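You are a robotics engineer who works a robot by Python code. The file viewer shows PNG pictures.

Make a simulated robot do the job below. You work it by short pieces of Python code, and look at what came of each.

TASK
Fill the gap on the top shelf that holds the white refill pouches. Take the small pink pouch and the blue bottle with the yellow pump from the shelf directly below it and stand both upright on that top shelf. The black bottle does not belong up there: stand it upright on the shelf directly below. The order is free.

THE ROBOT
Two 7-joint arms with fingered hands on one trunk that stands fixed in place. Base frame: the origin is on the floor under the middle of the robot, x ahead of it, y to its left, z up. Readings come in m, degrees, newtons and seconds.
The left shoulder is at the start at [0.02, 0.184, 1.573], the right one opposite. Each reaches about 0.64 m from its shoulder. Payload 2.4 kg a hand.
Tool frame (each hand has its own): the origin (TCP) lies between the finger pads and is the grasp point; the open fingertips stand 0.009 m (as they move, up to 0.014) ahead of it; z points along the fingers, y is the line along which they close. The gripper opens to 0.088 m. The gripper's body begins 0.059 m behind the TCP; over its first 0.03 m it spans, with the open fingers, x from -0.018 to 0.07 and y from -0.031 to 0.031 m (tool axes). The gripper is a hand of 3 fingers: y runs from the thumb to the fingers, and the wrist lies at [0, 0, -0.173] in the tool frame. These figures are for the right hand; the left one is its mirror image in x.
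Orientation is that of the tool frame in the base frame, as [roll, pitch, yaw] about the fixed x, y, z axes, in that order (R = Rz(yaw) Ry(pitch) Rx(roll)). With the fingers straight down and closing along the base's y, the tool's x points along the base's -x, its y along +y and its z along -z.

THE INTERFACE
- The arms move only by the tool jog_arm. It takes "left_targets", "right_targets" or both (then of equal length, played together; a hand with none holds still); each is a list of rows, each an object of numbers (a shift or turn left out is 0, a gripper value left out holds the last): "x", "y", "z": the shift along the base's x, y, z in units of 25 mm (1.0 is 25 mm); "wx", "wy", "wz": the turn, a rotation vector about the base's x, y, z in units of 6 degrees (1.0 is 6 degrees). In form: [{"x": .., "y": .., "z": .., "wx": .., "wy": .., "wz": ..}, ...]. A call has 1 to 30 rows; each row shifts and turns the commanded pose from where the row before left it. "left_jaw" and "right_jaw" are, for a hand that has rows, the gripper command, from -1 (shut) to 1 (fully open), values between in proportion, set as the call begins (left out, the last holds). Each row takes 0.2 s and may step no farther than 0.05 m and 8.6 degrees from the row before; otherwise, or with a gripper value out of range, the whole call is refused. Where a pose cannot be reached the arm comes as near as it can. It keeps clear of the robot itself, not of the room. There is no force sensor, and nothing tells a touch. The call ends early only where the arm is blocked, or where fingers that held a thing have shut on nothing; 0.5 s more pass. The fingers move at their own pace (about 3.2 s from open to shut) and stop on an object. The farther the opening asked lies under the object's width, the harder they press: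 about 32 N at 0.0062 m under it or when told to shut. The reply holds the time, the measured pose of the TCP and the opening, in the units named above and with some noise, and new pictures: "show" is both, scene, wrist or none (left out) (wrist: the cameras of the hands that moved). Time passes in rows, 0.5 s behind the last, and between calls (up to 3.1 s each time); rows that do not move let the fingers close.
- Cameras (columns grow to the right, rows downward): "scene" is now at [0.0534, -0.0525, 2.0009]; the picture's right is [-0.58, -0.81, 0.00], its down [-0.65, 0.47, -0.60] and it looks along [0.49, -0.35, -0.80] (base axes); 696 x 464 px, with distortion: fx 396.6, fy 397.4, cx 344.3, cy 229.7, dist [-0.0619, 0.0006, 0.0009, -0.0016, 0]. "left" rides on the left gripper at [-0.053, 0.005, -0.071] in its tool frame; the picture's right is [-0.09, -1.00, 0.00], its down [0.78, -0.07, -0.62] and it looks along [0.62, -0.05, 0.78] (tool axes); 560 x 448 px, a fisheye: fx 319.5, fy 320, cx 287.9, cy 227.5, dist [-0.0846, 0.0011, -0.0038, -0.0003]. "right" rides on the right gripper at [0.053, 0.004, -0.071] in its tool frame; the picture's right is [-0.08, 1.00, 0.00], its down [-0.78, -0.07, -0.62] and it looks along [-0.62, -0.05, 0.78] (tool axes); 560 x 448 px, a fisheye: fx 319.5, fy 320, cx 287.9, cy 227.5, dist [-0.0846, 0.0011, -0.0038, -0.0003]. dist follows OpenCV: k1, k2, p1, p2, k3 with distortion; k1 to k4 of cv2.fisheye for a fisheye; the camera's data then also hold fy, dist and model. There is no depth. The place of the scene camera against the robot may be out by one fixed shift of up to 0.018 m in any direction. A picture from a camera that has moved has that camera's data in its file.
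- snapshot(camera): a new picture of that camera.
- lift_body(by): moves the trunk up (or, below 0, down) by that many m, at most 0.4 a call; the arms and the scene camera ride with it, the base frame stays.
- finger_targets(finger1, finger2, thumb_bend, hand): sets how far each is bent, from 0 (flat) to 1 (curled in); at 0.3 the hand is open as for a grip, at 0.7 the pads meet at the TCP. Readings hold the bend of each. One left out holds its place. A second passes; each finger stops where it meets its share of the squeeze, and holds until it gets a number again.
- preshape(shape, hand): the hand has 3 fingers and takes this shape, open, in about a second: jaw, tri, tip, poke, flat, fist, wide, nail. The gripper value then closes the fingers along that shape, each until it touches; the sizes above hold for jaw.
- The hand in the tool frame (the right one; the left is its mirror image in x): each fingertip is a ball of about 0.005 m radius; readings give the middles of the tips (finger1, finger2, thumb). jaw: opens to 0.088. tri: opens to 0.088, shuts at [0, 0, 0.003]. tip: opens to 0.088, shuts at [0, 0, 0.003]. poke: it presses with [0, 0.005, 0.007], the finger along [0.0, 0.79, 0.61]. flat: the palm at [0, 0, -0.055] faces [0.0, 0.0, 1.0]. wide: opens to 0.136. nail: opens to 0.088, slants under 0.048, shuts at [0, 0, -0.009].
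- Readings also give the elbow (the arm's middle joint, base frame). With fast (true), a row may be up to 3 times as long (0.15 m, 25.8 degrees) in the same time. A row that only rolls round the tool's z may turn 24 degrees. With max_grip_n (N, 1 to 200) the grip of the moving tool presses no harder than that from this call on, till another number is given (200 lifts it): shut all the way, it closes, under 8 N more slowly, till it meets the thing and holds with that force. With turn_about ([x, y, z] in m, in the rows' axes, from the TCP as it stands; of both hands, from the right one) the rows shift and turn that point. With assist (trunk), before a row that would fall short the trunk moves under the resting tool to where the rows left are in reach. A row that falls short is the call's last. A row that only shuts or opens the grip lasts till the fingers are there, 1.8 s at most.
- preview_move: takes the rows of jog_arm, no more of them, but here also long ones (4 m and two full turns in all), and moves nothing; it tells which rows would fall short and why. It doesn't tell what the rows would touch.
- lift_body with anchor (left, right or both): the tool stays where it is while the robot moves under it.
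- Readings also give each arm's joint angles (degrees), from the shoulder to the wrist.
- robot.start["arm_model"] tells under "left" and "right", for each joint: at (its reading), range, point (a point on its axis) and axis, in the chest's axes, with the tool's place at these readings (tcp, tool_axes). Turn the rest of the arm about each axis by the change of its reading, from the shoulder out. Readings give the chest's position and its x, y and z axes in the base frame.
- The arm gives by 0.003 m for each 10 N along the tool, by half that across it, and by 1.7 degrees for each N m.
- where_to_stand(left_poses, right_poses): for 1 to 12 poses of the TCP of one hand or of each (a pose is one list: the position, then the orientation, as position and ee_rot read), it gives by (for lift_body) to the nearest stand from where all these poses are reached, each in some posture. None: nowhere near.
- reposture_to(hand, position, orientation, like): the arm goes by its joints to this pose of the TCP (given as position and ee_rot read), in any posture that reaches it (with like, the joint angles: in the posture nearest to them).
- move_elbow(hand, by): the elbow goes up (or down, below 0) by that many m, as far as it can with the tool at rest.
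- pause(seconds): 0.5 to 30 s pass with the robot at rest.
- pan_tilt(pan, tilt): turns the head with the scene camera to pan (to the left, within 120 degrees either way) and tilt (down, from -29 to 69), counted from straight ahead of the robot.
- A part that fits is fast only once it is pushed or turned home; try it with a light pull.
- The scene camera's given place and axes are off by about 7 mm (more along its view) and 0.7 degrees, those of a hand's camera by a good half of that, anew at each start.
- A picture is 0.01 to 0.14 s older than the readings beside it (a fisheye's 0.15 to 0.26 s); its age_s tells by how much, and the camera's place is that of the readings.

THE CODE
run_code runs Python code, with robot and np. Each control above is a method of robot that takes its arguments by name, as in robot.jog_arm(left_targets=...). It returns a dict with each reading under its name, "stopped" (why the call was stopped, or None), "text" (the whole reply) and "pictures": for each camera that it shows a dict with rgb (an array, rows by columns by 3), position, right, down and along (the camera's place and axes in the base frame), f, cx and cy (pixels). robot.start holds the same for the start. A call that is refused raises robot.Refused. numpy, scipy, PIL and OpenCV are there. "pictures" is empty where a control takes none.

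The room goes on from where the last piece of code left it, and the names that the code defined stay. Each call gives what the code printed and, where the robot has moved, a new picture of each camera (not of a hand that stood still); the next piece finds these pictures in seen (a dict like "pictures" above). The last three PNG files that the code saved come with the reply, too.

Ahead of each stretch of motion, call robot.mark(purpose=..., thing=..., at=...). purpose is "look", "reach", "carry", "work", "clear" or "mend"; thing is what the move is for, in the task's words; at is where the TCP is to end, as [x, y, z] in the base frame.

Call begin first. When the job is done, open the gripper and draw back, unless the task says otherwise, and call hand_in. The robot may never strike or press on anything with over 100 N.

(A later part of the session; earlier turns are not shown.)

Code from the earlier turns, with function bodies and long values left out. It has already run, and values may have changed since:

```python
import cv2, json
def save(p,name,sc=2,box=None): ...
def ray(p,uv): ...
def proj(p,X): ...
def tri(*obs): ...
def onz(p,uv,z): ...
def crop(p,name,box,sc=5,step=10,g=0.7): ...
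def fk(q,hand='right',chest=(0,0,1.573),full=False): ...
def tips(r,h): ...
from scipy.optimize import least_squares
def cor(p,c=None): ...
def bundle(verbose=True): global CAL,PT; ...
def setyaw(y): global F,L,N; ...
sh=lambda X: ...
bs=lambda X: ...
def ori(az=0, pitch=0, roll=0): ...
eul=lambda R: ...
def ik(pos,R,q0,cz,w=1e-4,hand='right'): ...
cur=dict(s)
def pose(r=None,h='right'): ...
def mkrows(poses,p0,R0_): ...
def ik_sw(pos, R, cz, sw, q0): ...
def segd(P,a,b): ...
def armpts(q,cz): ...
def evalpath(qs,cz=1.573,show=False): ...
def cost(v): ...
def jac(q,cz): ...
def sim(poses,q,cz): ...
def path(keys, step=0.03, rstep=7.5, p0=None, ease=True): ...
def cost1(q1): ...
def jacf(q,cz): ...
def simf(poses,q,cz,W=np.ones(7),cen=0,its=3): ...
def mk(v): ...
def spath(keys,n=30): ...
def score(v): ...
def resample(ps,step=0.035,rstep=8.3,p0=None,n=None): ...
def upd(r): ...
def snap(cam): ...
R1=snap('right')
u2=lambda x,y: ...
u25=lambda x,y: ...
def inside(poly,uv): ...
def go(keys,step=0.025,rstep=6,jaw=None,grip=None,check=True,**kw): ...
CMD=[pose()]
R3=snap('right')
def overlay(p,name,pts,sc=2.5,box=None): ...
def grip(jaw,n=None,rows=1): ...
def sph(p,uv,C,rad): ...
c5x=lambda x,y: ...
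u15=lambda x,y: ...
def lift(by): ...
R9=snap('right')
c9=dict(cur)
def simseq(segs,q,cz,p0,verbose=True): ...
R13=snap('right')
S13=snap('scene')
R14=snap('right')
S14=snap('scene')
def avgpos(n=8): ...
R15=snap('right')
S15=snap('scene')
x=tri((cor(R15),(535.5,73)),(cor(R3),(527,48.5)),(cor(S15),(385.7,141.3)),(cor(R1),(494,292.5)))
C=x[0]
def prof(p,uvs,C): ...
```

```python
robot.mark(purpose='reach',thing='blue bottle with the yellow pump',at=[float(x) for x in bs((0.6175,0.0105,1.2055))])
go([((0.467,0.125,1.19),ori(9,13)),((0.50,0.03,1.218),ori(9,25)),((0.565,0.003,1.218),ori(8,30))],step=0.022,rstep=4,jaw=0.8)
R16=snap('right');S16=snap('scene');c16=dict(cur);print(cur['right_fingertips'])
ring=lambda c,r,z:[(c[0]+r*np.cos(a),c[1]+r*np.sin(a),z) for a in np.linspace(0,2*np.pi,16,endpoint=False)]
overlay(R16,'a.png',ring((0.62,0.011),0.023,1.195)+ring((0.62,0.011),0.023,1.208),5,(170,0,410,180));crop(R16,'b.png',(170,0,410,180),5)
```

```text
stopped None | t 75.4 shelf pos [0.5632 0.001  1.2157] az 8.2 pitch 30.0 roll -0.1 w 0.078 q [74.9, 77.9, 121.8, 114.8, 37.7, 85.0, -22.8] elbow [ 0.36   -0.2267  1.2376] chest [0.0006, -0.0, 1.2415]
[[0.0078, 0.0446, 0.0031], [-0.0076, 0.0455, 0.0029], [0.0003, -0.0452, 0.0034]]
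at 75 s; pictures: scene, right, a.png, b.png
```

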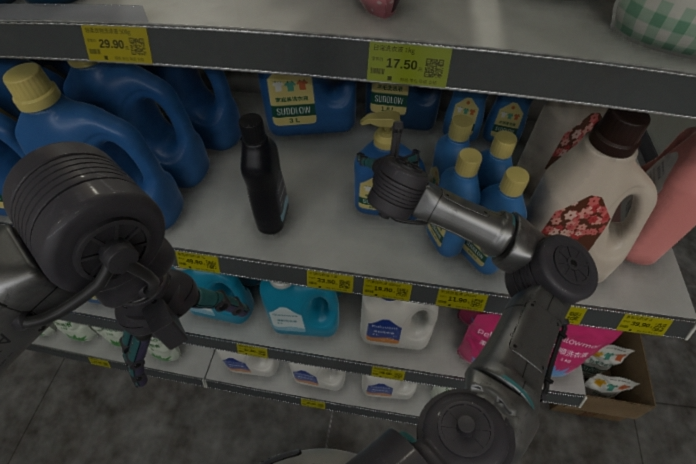

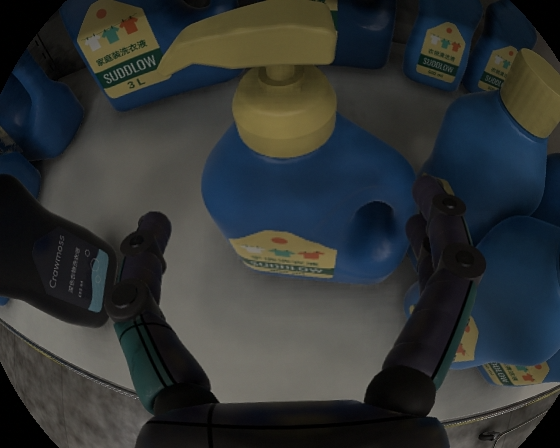

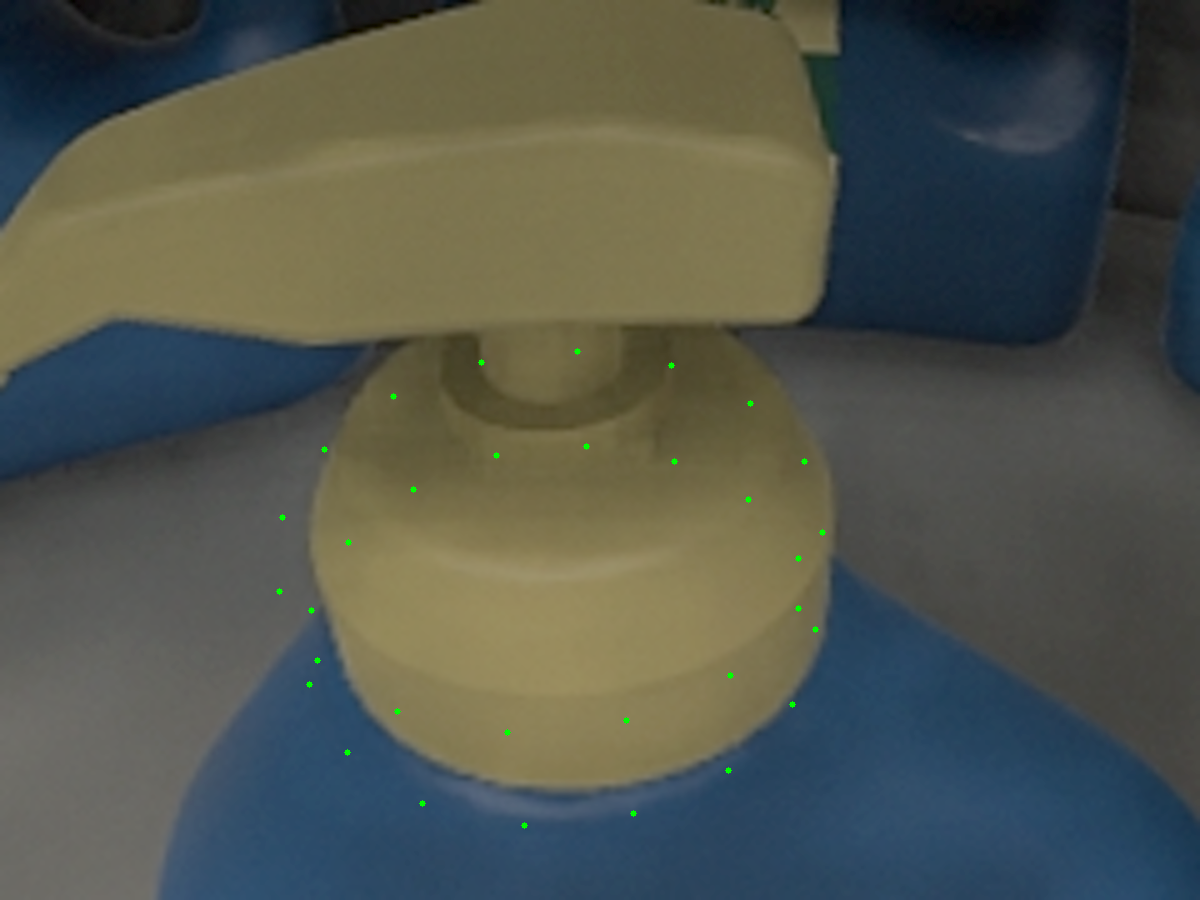

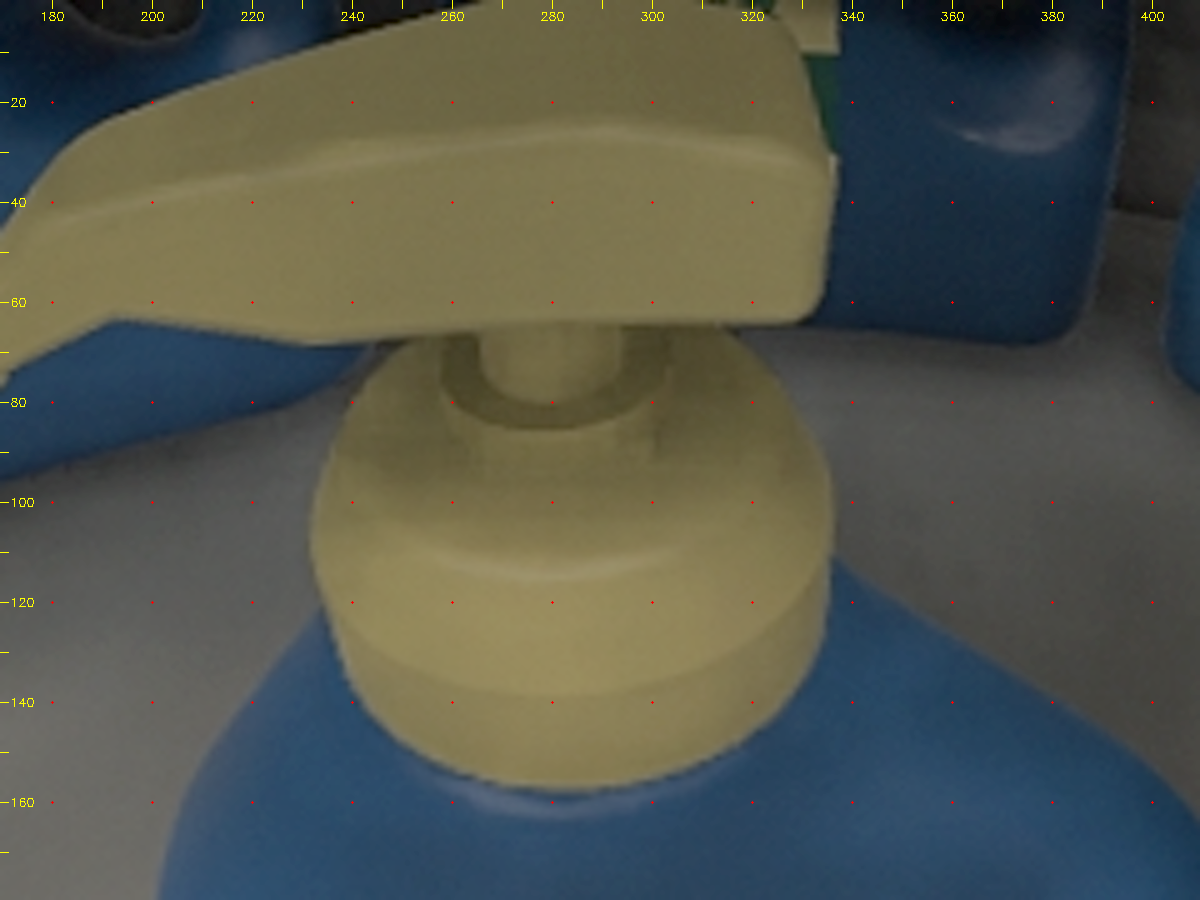

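```python
def fitcollar():
    lo=[(R16,uv) for uv in[(239,135),(250,149),(265,155.5),(282,157.5),(300,155),(320,146.5),(332,133)]]+[(R15,uv) for uv in[(515.3,64),(535,73.5),(556.5,82.5)]]+[(R3,uv) for uv in[(506,41),(526,48),(548,58)]]+[(S15,uv) for uv in[(373.5,142),(385,150.3),(398,143)]]
    hi=[(R16,uv) for uv in[(232,108),(240,126),(255,135),(280,139),(305,136),(325,125),(336.5,103)]]+[(R15,uv) for uv in[(516,52),(535,59.5),(556.5,70)]]
    a=np.linspace(0,2*np.pi,1500)
    def r(v):
        o=[]
        for ob,z in((lo,v[3]),(hi,v[4])):
            X=bs(np.c_[v[0]+v[2]*np.cos(a),v[1]+v[2]*np.sin(a),z+0*a])
            for p,uv in ob:o.append(np.linalg.norm(proj(cor(p),X)-uv,axis=1).min()*(0.5 if p is R16 else 1))
        return o
    o=least_squares(r,[0.622,0.01,0.0225,1.196,1.208],diff_step=None,x_scale=0.001);print(o.x,np.round(o.fun,1));return o.x
fitcollar()
overlay(R16,'a.png',sh(tips(c16,'right')),8,(110,190,200,280));overlay(R16,'b.png',sh(tips(c16,'right')),8,(390,160,480,260));overlay(R9,'c.png',sh(tips(c9,'right')),8,(365,160,455,260))
print(proj(cor(R16),tips(c16,'right')),proj(R16,tips(c16,'right')),proj(cor(R9),tips(c9,'right')))
```

```text
[0.624  0.0096 0.0231 1.1948 1.2076] [0.5 0.3 0.2 0.1 0.1 0.1 0.1 0.6 0.  0.7 1.3 0.5 0.2 0.2 0.3 1.  1.1 0.1 0.1 0.1 0.6 0.4 0.6 0.1 0.4 0.7]
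[[426.251  190.4873]
 [420.9672 229.0827]
 [153.5335 224.6653]] [[436.94   181.7702]
 [431.5394 222.7771]
 [150.767  221.8595]] [[401.1788 186.1095]
 [397.8019 227.1668]
 [178.9285 221.5123]]
at 75 s; pictures: a.png, b.png, c.png
```

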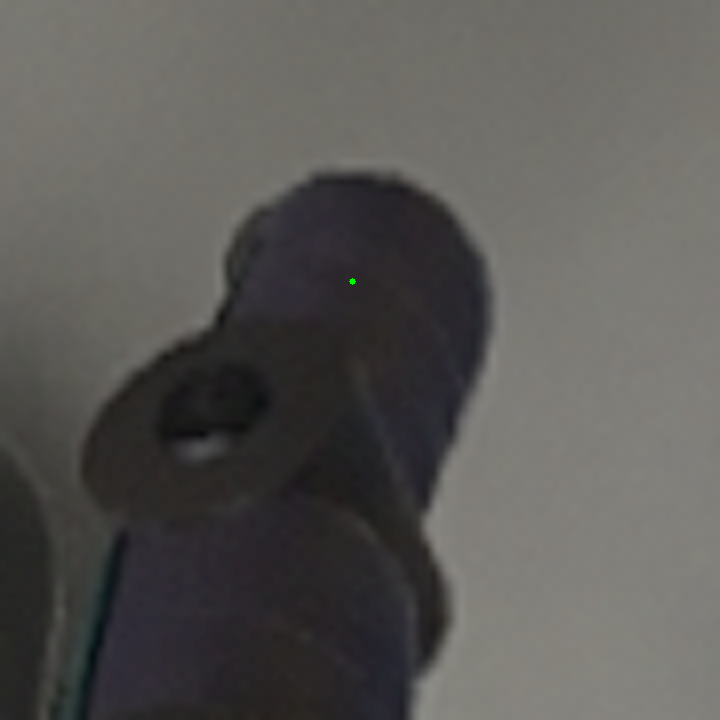

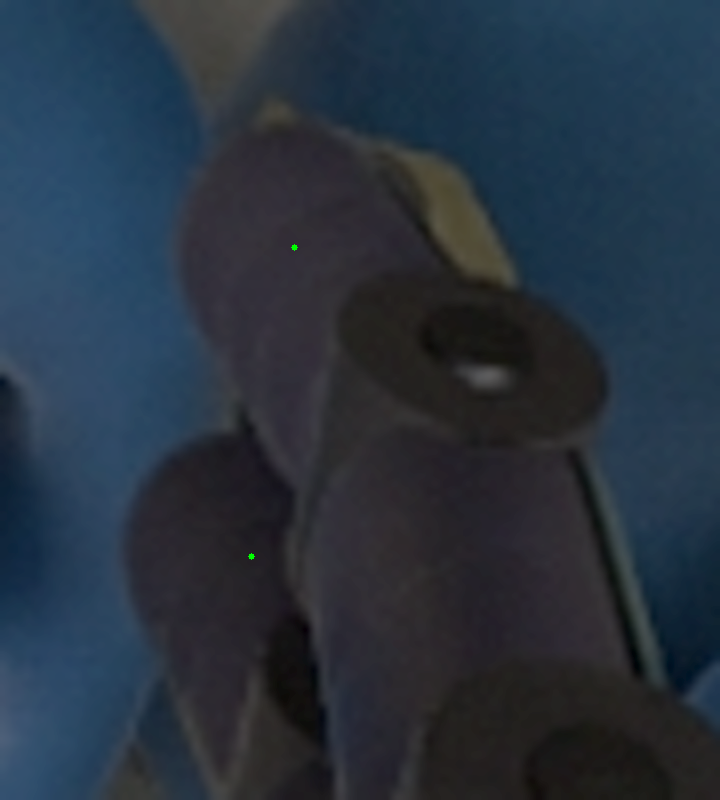

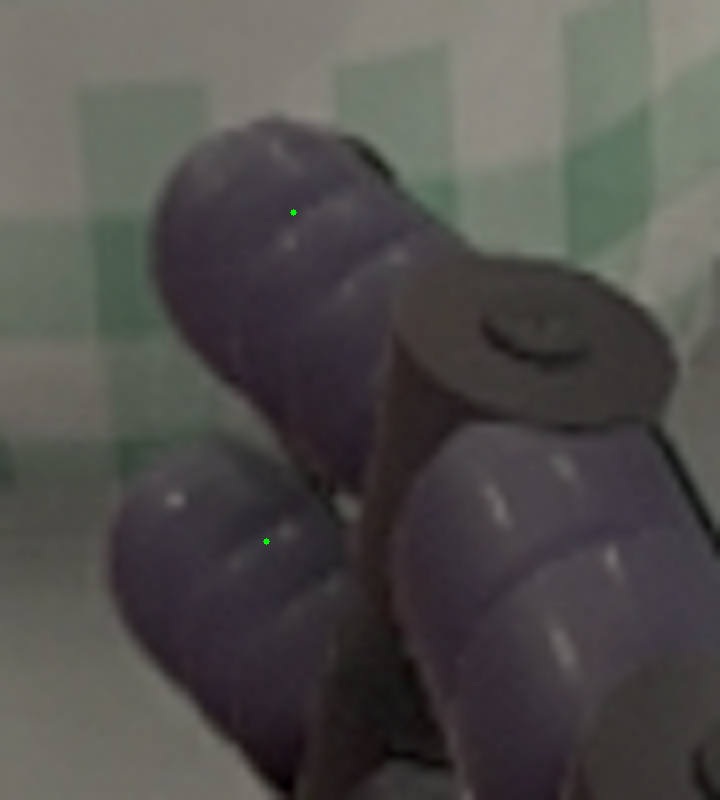

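```python
go([((0.6235,0.0108,1.2068),ori(8,30))],step=0.017)
R17=snap('right');S17=snap('scene');c17=dict(cur);print(sh(tips(cur,'right')))
overlay(R17,'a.png',ring((0.624,0.0096),0.023,1.195)+ring((0.624,0.0096),0.023,1.2076),3,(100,60,500,400))
```

```text
stopped None | t 76.8 shelf pos [0.622  0.0105 1.205 ] az 8.2 pitch 30.0 roll -0.1 w 0.078 q [75.9, 70.9, 119.4, 95.6, 35.4, 74.2, -30.2] elbow [ 0.37   -0.1978  1.2336] chest [0.0007, -0.0, 1.2414]
[[ 0.6349 -0.0326  1.2103]
 [ 0.6272 -0.0347  1.197 ]
 [ 0.6186  0.0557  1.2035]]
at 77 s; pictures: scene, right, a.png
```

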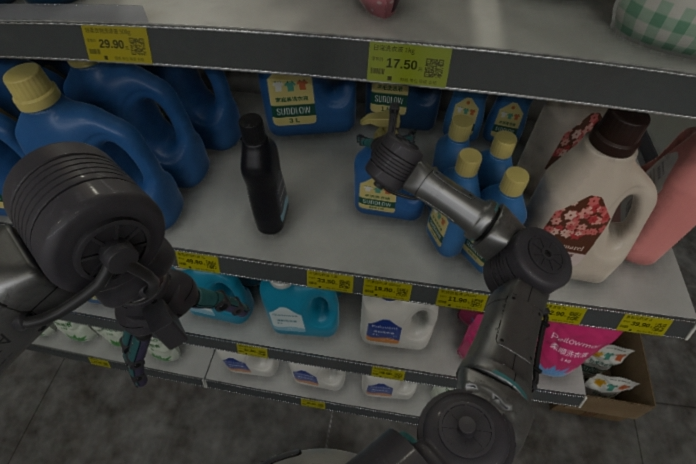

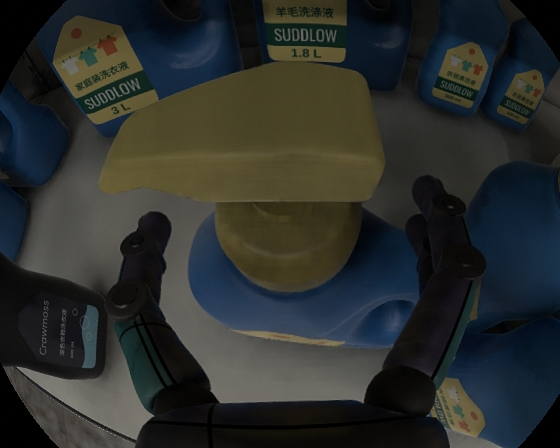

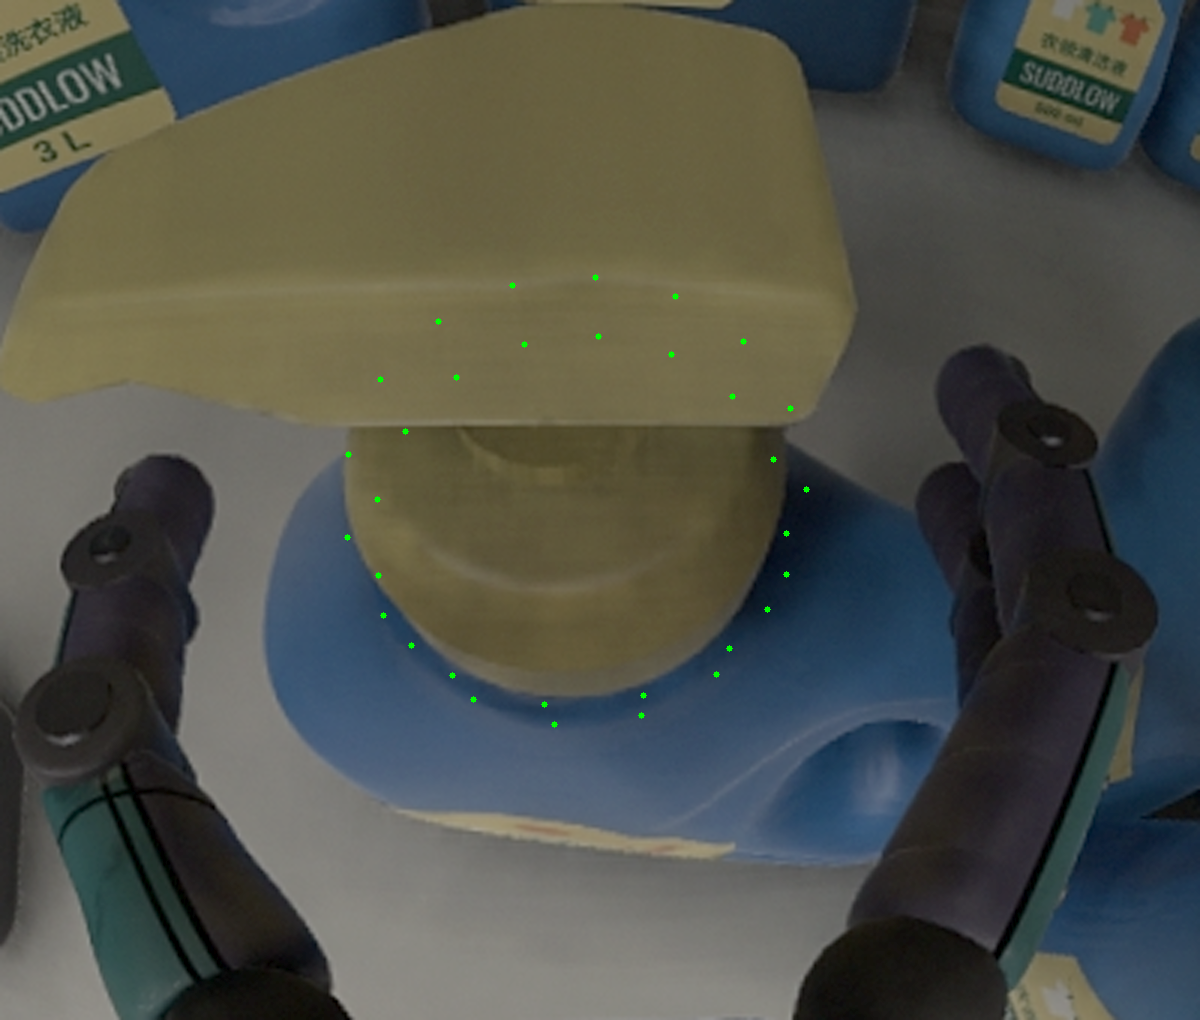

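```python
tg=(bs((0.6262,0.0113,1.206)),ori(8,30))
rows=mkrows([tg],*CMD[0])+[{'x':0.}]
r=robot.jog_arm(right_targets=rows+[{'x':0.}]*4,right_jaw=-1,max_grip_n=40);upd(r);CMD[0]=tg
print(cur['right_bend'],cur['right_fingertips'],sh(tips(cur,'right')))
R18=snap('right');S18=snap('scene');c18=dict(cur)
save(R18,'a.png',3,(100,60,500,400))
```

```text
stopped None | t 78.6 shelf pos [0.6246 0.0096 1.2042] az 8.2 pitch 29.9 roll -0.1 w 0.044 q [75.9, 70.8, 119.3, 94.9, 35.4, 73.7, -30.5] elbow [ 0.37   -0.1978  1.2336] chest [-0.001, -0.0013, 1.242]
[0.52, 0.5, 0.49] [[0.0077, 0.0244, 0.0047], [-0.0083, 0.0268, 0.0028], [0.0, -0.0273, 0.0023]] [[ 0.6359 -0.0134  1.2086]
 [ 0.6268 -0.0172  1.1957]
 [ 0.6227  0.0369  1.203 ]]
at 79 s; pictures: scene, right, a.png
```

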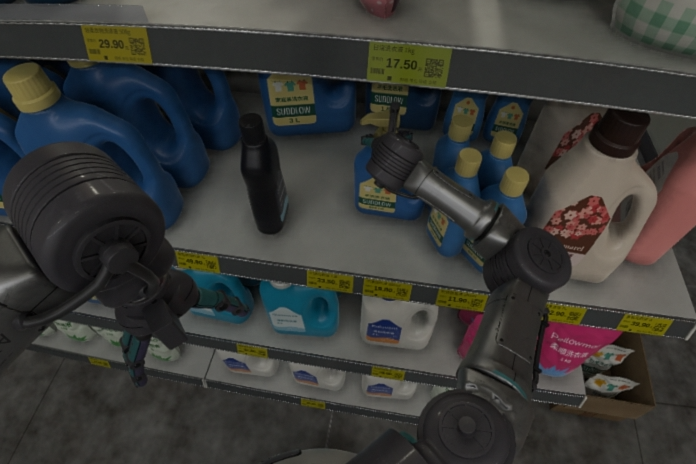

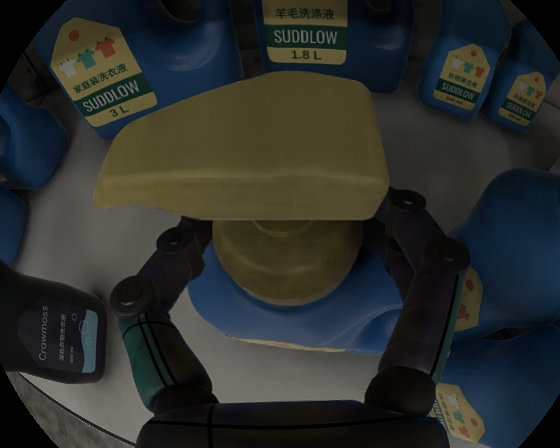

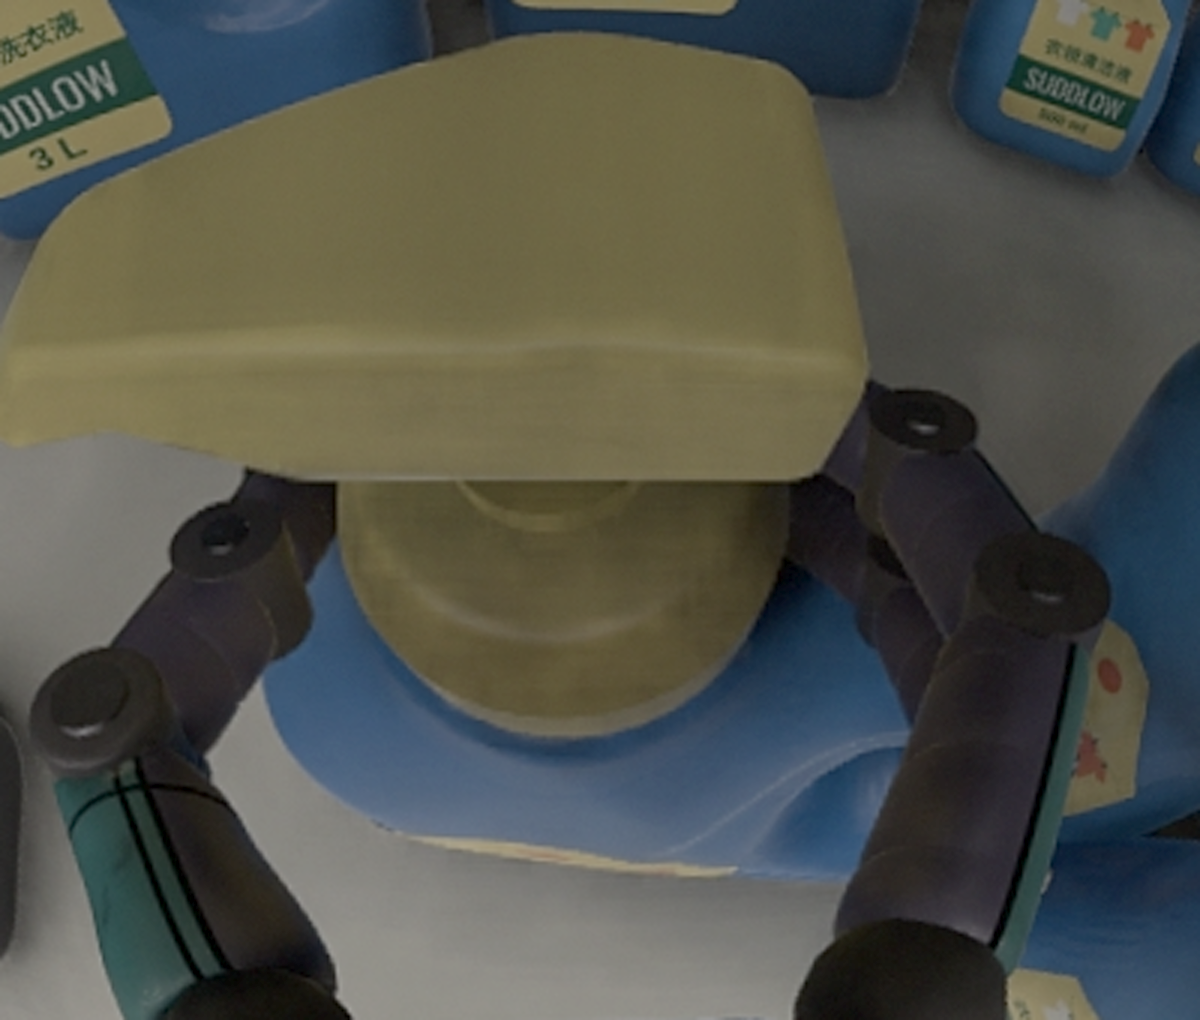

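```python
robot.mark(purpose='carry',thing='blue bottle with the yellow pump',at=[float(x) for x in bs((0.585,0.185,1.634))])
go([((0.626,0.013,1.220),ori(8,30)),((0.618,0.035,1.228),ori(8,30))],step=0.007)
print(cur['right_bend'],cur['right_fingertips'],sh(tips(cur,'right')))
R19=snap('right');S19=snap('scene');c19=dict(cur);L19=snap('left')
save(np.hstack([R18['rgb'],R19['rgb']]),'a.png',1.4);save(np.hstack([S18['rgb'][90:260,310:470],S19['rgb'][90:260,310:470]]),'b.png',4.5)
```

```text
stopped None | t 81.0 shelf pos [0.6186 0.033  1.2264] az 8.1 pitch 30.0 roll 0.1 w 0.0375 q [80.9, 65.4, 119.2, 93.0, 35.3, 79.3, -31.9] elbow [ 0.3783 -0.1753  1.2364] chest [0.0003, 0.0004, 1.2417]
[0.53, 0.51, 0.53] [[0.0084, 0.0243, 0.0031], [-0.0081, 0.0264, 0.0031], [0.0005, -0.0223, 0.0019]] [[0.6289 0.0099 1.2321]
 [0.621  0.0067 1.2178]
 [0.6174 0.0554 1.2259]]
at 81 s; pictures: scene, right, a.png, b.png
```

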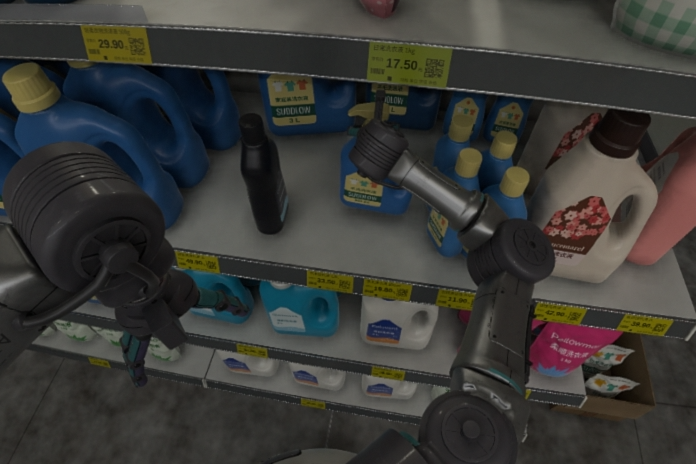

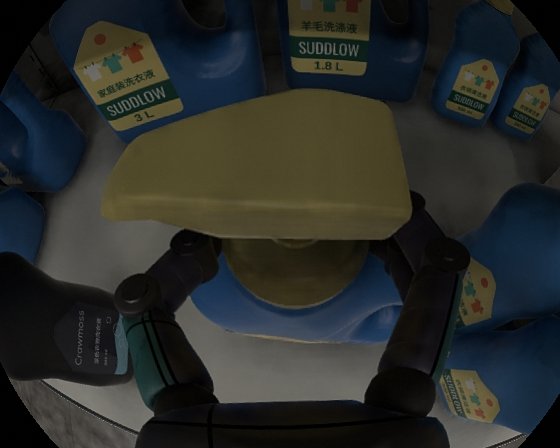

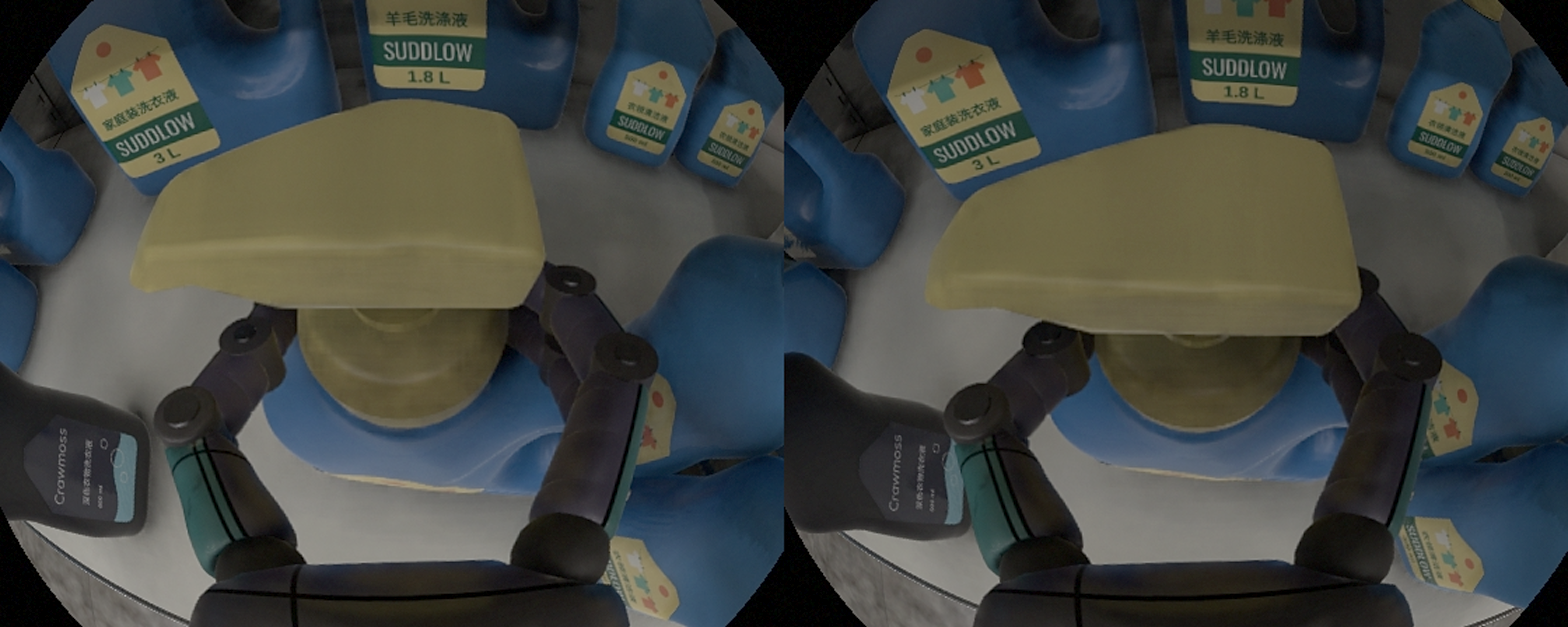

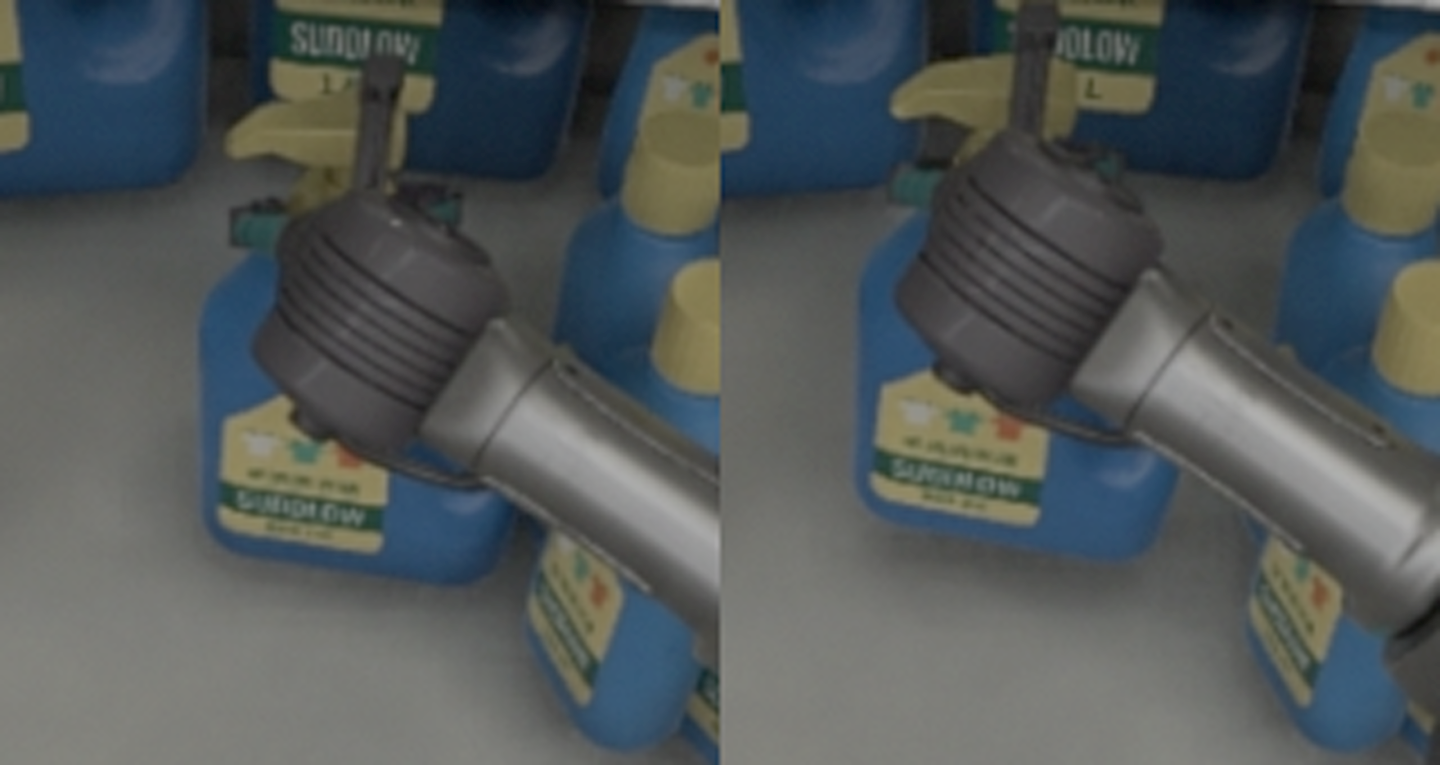

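```python
r=robot.pause(seconds=2);upd(r);print(cur['right_bend'],cur['right_fingertips'])
R20=snap('right');S20=snap('scene');c20=dict(cur)
def shift(a,b,box,m=25):
    g=lambda p:cv2.GaussianBlur(p['rgb'].astype(np.float32),(0,0),1)
    A,B=g(a),g(b);T=A[box[1]:box[3],box[0]:box[2]];S=B[box[1]-m:box[3]+m,box[0]-m:box[2]+m]
    T=cv2.resize(T,None,fx=4,fy=4,interpolation=cv2.INTER_CUBIC);S=cv2.resize(S,None,fx=4,fy=4,interpolation=cv2.INTER_CUBIC)
    _,v,_,l=cv2.minMaxLoc(cv2.matchTemplate(S,T,cv2.TM_CCOEFF_NORMED));return np.array(l)/4-m,round(v,3)
BX=[(250,220,340,255),(250,280,340,315),(360,200,410,245),(215,225,250,275)]
for b in BX:print(shift(R19,R20,b))
print(shift(S19,S20,(343,180,385,210)))
crop(R20,'a.png',(130,170,460,370),4,g=0.55);crop(R18,'b.png',(130,170,460,370),4,g=0.55)
```

```text
stopped None | t 83.0 shelf pos [0.6188 0.0327 1.2262] az 8.1 pitch 30.2 roll 0.1 w 0.0375 q [80.9, 65.4, 119.1, 92.9, 35.3, 79.3, -32.0] elbow [ 0.3783 -0.1753  1.2364] chest [0.0003, 0.0003, 1.2417]
[0.53, 0.51, 0.53] [[0.0084, 0.0243, 0.0031], [-0.0081, 0.0264, 0.0031], [0.0005, -0.0223, 0.0019]]
(array([-2. , -4.5]), 0.986)
(array([0. , 0.5]), 0.982)
(array([-1. , -4.5]), 0.984)
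(array([-0.25, -4.25]), 0.961)
(array([ 0.25, -0.5 ]), 0.993)
at 83 s; pictures: scene, a.png, b.png
```

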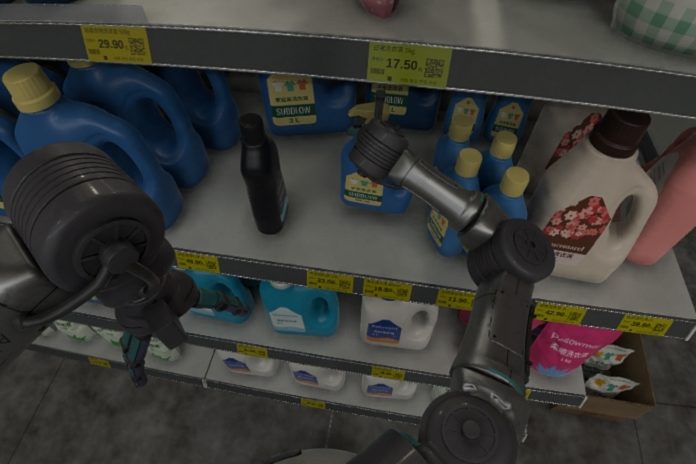

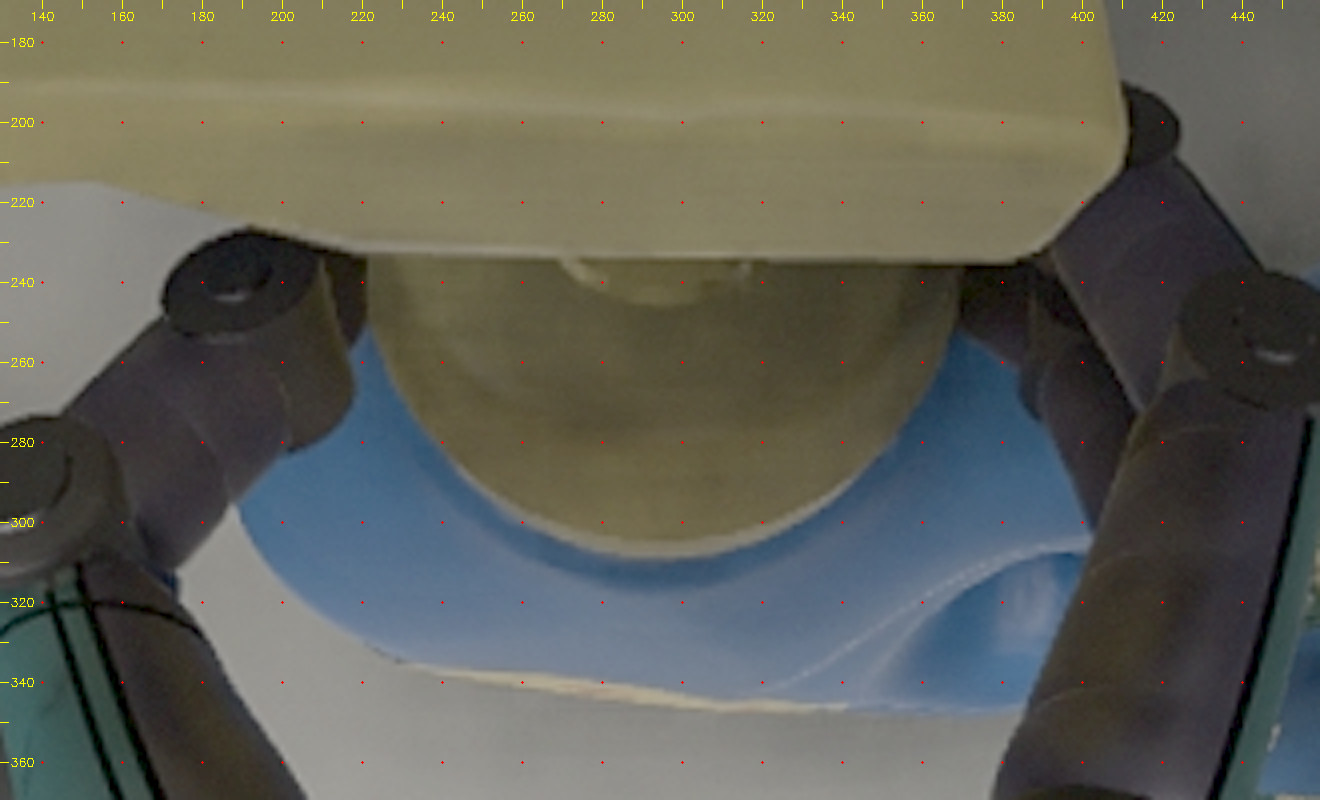

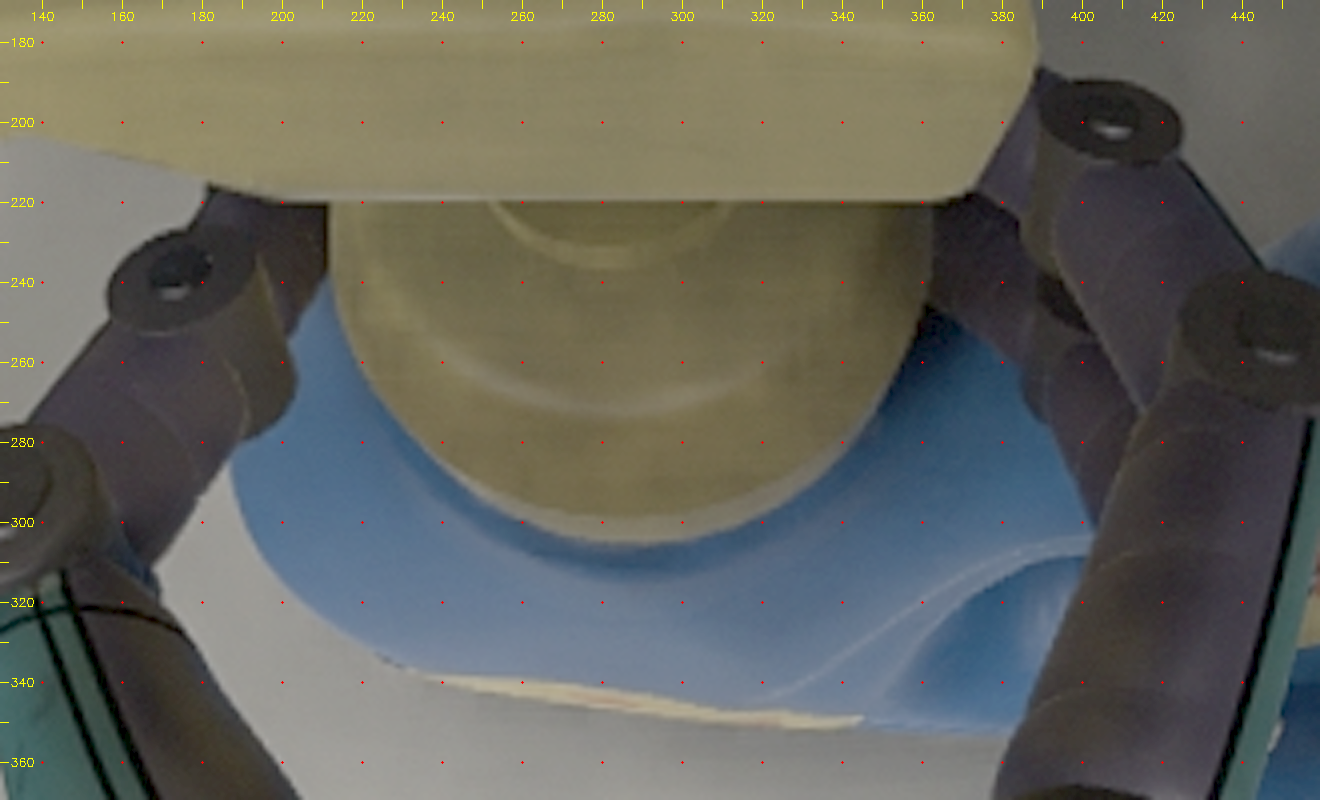

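```python
LH=np.array([(0.2245,-0.075,0.092),(0.2245,-0.072,0.125),(0.2245,-0.047,0.155),(0.2245,-0.025,0.17),(0.2245,-0.025,0.21),(0.28,-0.02,0.17),(0.2245,-0.025,0.269),(0.2245,0.025,0.10)]);LR=np.array([.008,.012,.015,.033,.035,.02,.055,.018])
def leftclear(Q,cz):
    m=9
    for q in Q:
        A,r,p,R=armpts(q,cz);r=r.copy();r[4]=0.055
        m=min(m,(np.linalg.norm(A[:,None]-(LH+[0,0,cz]),axis=2)-r[:,None]-LR).min())
    return m
czn=1.2417;UP=0.372
for n_,l_,az in[(0.38,0.14,35),(0.385,0.11,32),(0.385,0.095,32),(0.385,0.11,38),(0.38,0.12,45)]:
    out=[((0.55,0.075,1.232),ori(11,30)),((0.46,0.085,1.234),ori(20,30)),((n_,l_,1.24),ori(az,30))]
    inn=[((n_+0.02,l_,1.665-UP),ori(az-2,30)),((0.50,0.16,1.665-UP),ori(17,30)),((0.585,0.195,1.652-UP),ori(8,30))]
    ps=path([(bs(k[0]),k[1]) for k in out+inn],0.025,5,p0=CMD[0]);Q,er=simf(ps,cur['right_joint angles'],czn,its=4)
    print(n_,l_,az,len(ps),'max',Q.max(0).round(),'min',Q.min(0).round(),er.max().round(4),'left',round(leftclear(Q,czn),3),robot.preview_move(right_targets=mkrows(ps,*CMD[0]))['text'].split('\n')[0])
```

```text
0.38 0.14 35 24 max [ 97.  64. 124. 136.  50. 111. -12.] min [ 81.  26. 112.  57.  28.  81. -32.] 0.0 left 0.007 every row is in reach
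0.385 0.11 32 24 max [ 97.  64. 126. 141.  53. 113. -11.] min [ 81.  26. 112.  57.  28.  81. -32.] 0.0 left 0.025 every row is in reach
0.385 0.095 32 24 max [ 97.  64. 128. 144.  55. 112. -11.] min [ 81.  26. 112.  57.  28.  81. -32.] 0.0 left 0.038 right hand would fall short: row 11 (row 11: joint 4 at its end (1 is at the shoulder); short by 0.004 m and 1.0 degrees; another posture of the arm reaches the last pose; with assist the robot looks for a place from which the rows are in reach)
0.385 0.11 38 24 max [ 97.  64. 128. 142.  56. 107. -14.] min [ 81.  26. 112.  57.  28.  81. -32.] 0.0 left 0.038 every row is in reach
0.38 0.12 45 27 max [ 97.  64. 129. 142.  59. 104. -16.] min [ 81.  26. 112.  57.  28.  81. -32.] 0.0 left 0.042 every row is in reach
at 83 s; pictures: scene
```

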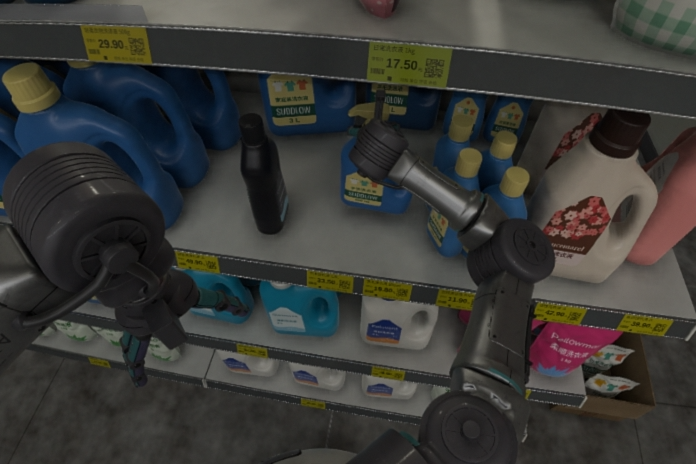

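```python
go([((0.555,0.072,1.232),ori(11,30)),((0.46,0.088,1.235),ori(23,30)),((0.378,0.116,1.245),ori(38,30))],step=0.014,rstep=2.5)
print(cur['right_bend'],cur['right_fingertips'])
R21=snap('right');S21=snap('scene');c21=dict(cur);L21=snap('left')
for b in BX:print(shift(R20,R21,b))
save(np.hstack([R20['rgb'],R21['rgb']]),'a.png',1.4);crop(S21,'b.png',(220,180,420,380),5)
```

```text
stopped None | t 87.7 shelf pos [0.3755 0.1132 1.2425] az 38.2 pitch 30.1 roll -0.0 w 0.0374 q [94.6, 59.4, 113.8, 142.9, 52.8, 100.7, -10.6] elbow [ 0.3822 -0.1532  1.2634] chest [0.0009, -0.0004, 1.242]
[0.53, 0.51, 0.53] [[0.0084, 0.0243, 0.0031], [-0.0081, 0.0264, 0.0031], [0.0005, -0.0223, 0.0019]]
(array([25.  ,  2.25]), 0.913)
(array([-1.  , -0.25]), 0.755)
(array([0.25, 2.75]), 0.972)
(array([-0.5,  1.5]), 0.772)
at 88 s; pictures: scene, right, a.png, b.png
```

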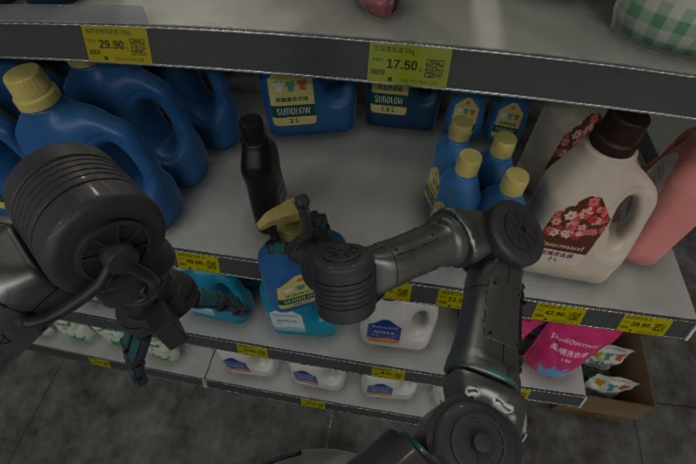

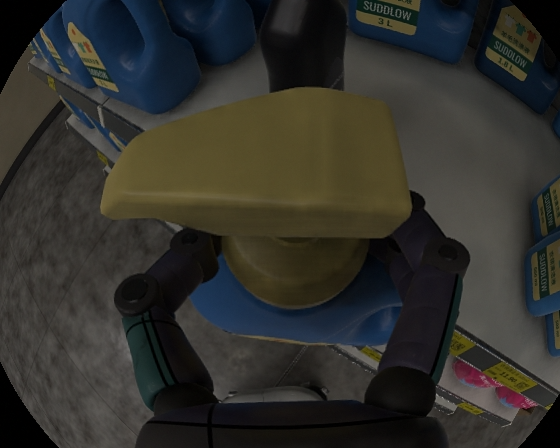

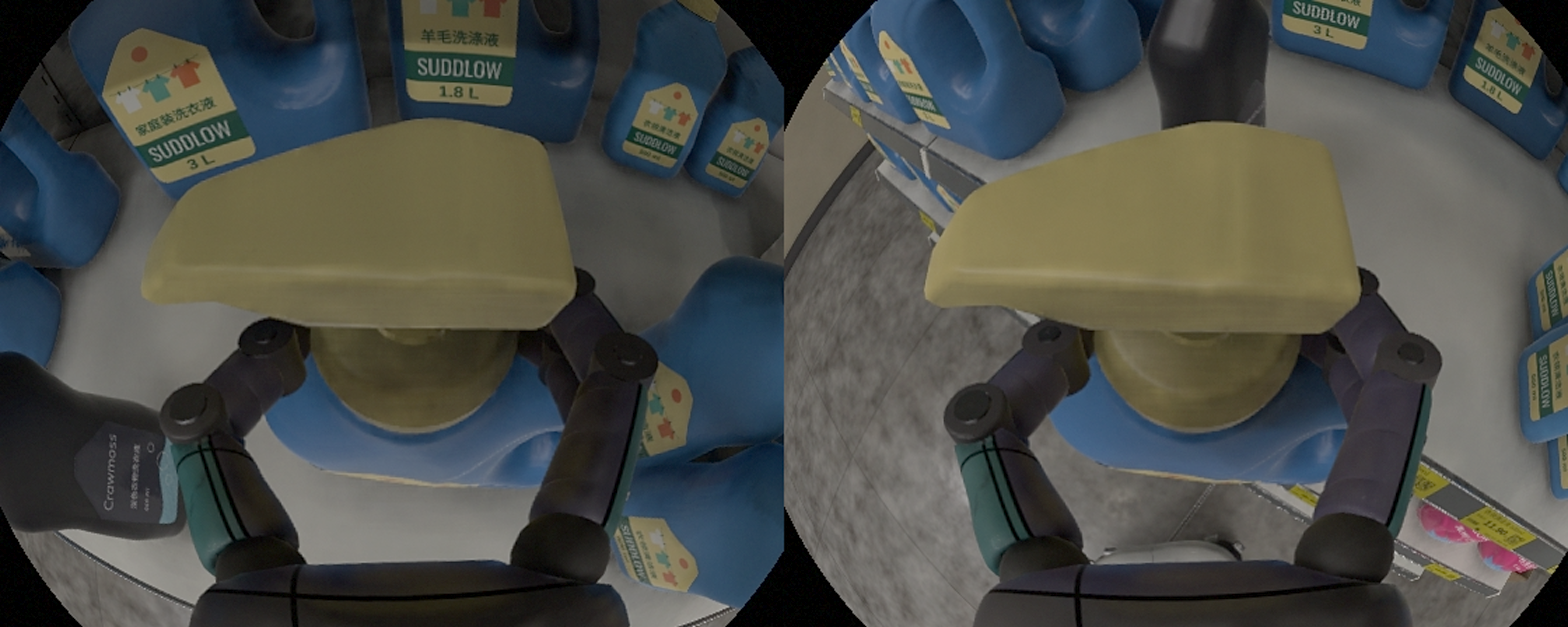

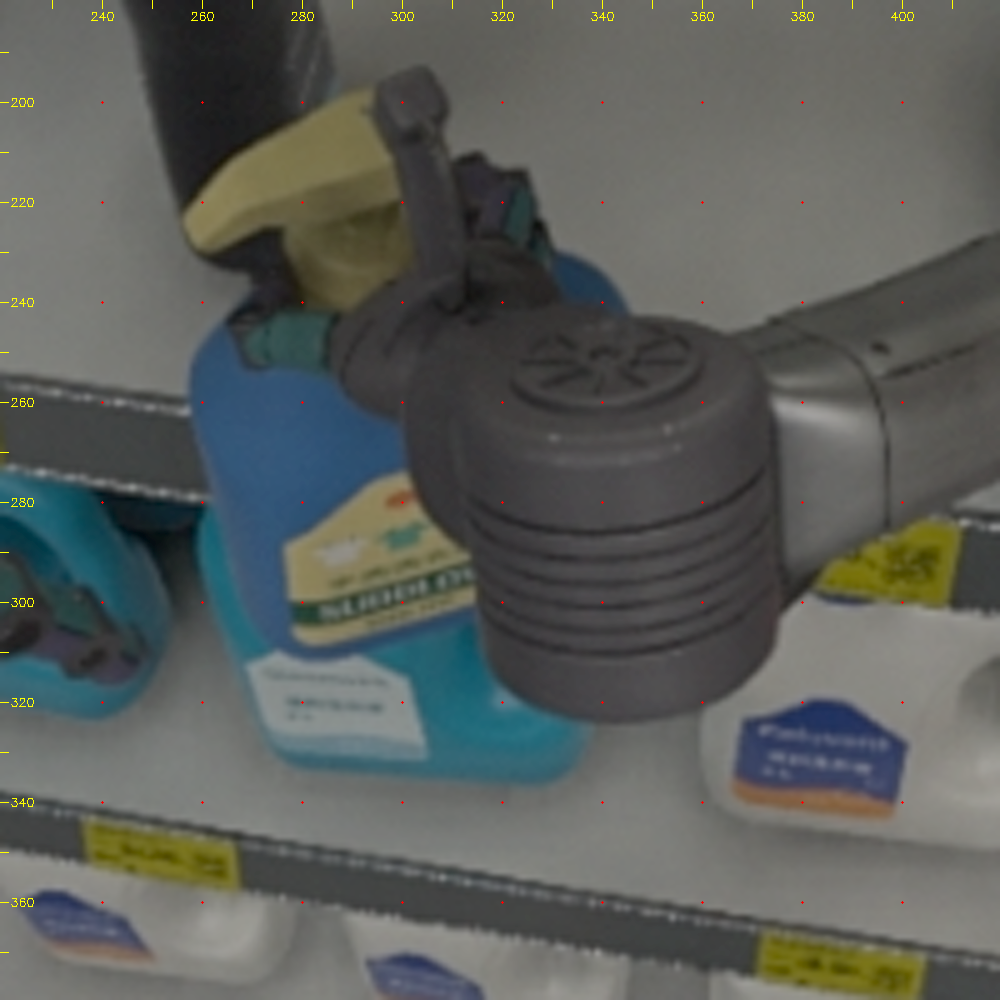

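```python
x=sh(onz(cor(S21),(333,230),1.19));print(x);assert x[0]<0.46
lift(0.37)
assert 0.034<cur['right_width']<0.04
go([((0.398,0.12,1.667),ori(36,30)),((0.50,0.175,1.667),ori(19,30)),((0.58,0.203,1.652),ori(8,30))],step=0.014,rstep=2.5)
print(cur['right_bend'],cur['right_fingertips'])
R22=snap('right');S22=snap('scene');c22=dict(cur)
save(np.hstack([R18['rgb'],R22['rgb']]),'a.png',1.4);crop(S22,'b.png',(170,50,410,270),5)
```

```text
[0.4192 0.0669 1.19  ]
stopped None | t 92.9 shelf pos [0.376  0.1126 1.6123] az 38.2 pitch 30.1 roll -0.0 w 0.0374 q [94.2, 59.2, 114.4, 142.8, 52.8, 101.0, -10.7] elbow [ 0.385  -0.1509  1.6333] chest [0.0009, 0.0003, 1.6122]
stopped None | t 98.3 shelf pos [0.5777 0.2025 1.6515] az 8.2 pitch 29.9 roll -0.1 w 0.0367 q [102.8, 26.7, 99.4, 58.1, 37.0, 82.9, -26.7] elbow [ 0.3609 -0.0219  1.6645] chest [0.0019, -0.0017, 1.6135]
[0.54, 0.52, 0.53] [[0.0081, 0.0224, 0.0031], [-0.0081, 0.0264, 0.0031], [-0.0003, -0.0231, 0.0025]]
at 98 s; pictures: scene, right, left, a.png, b.png
```

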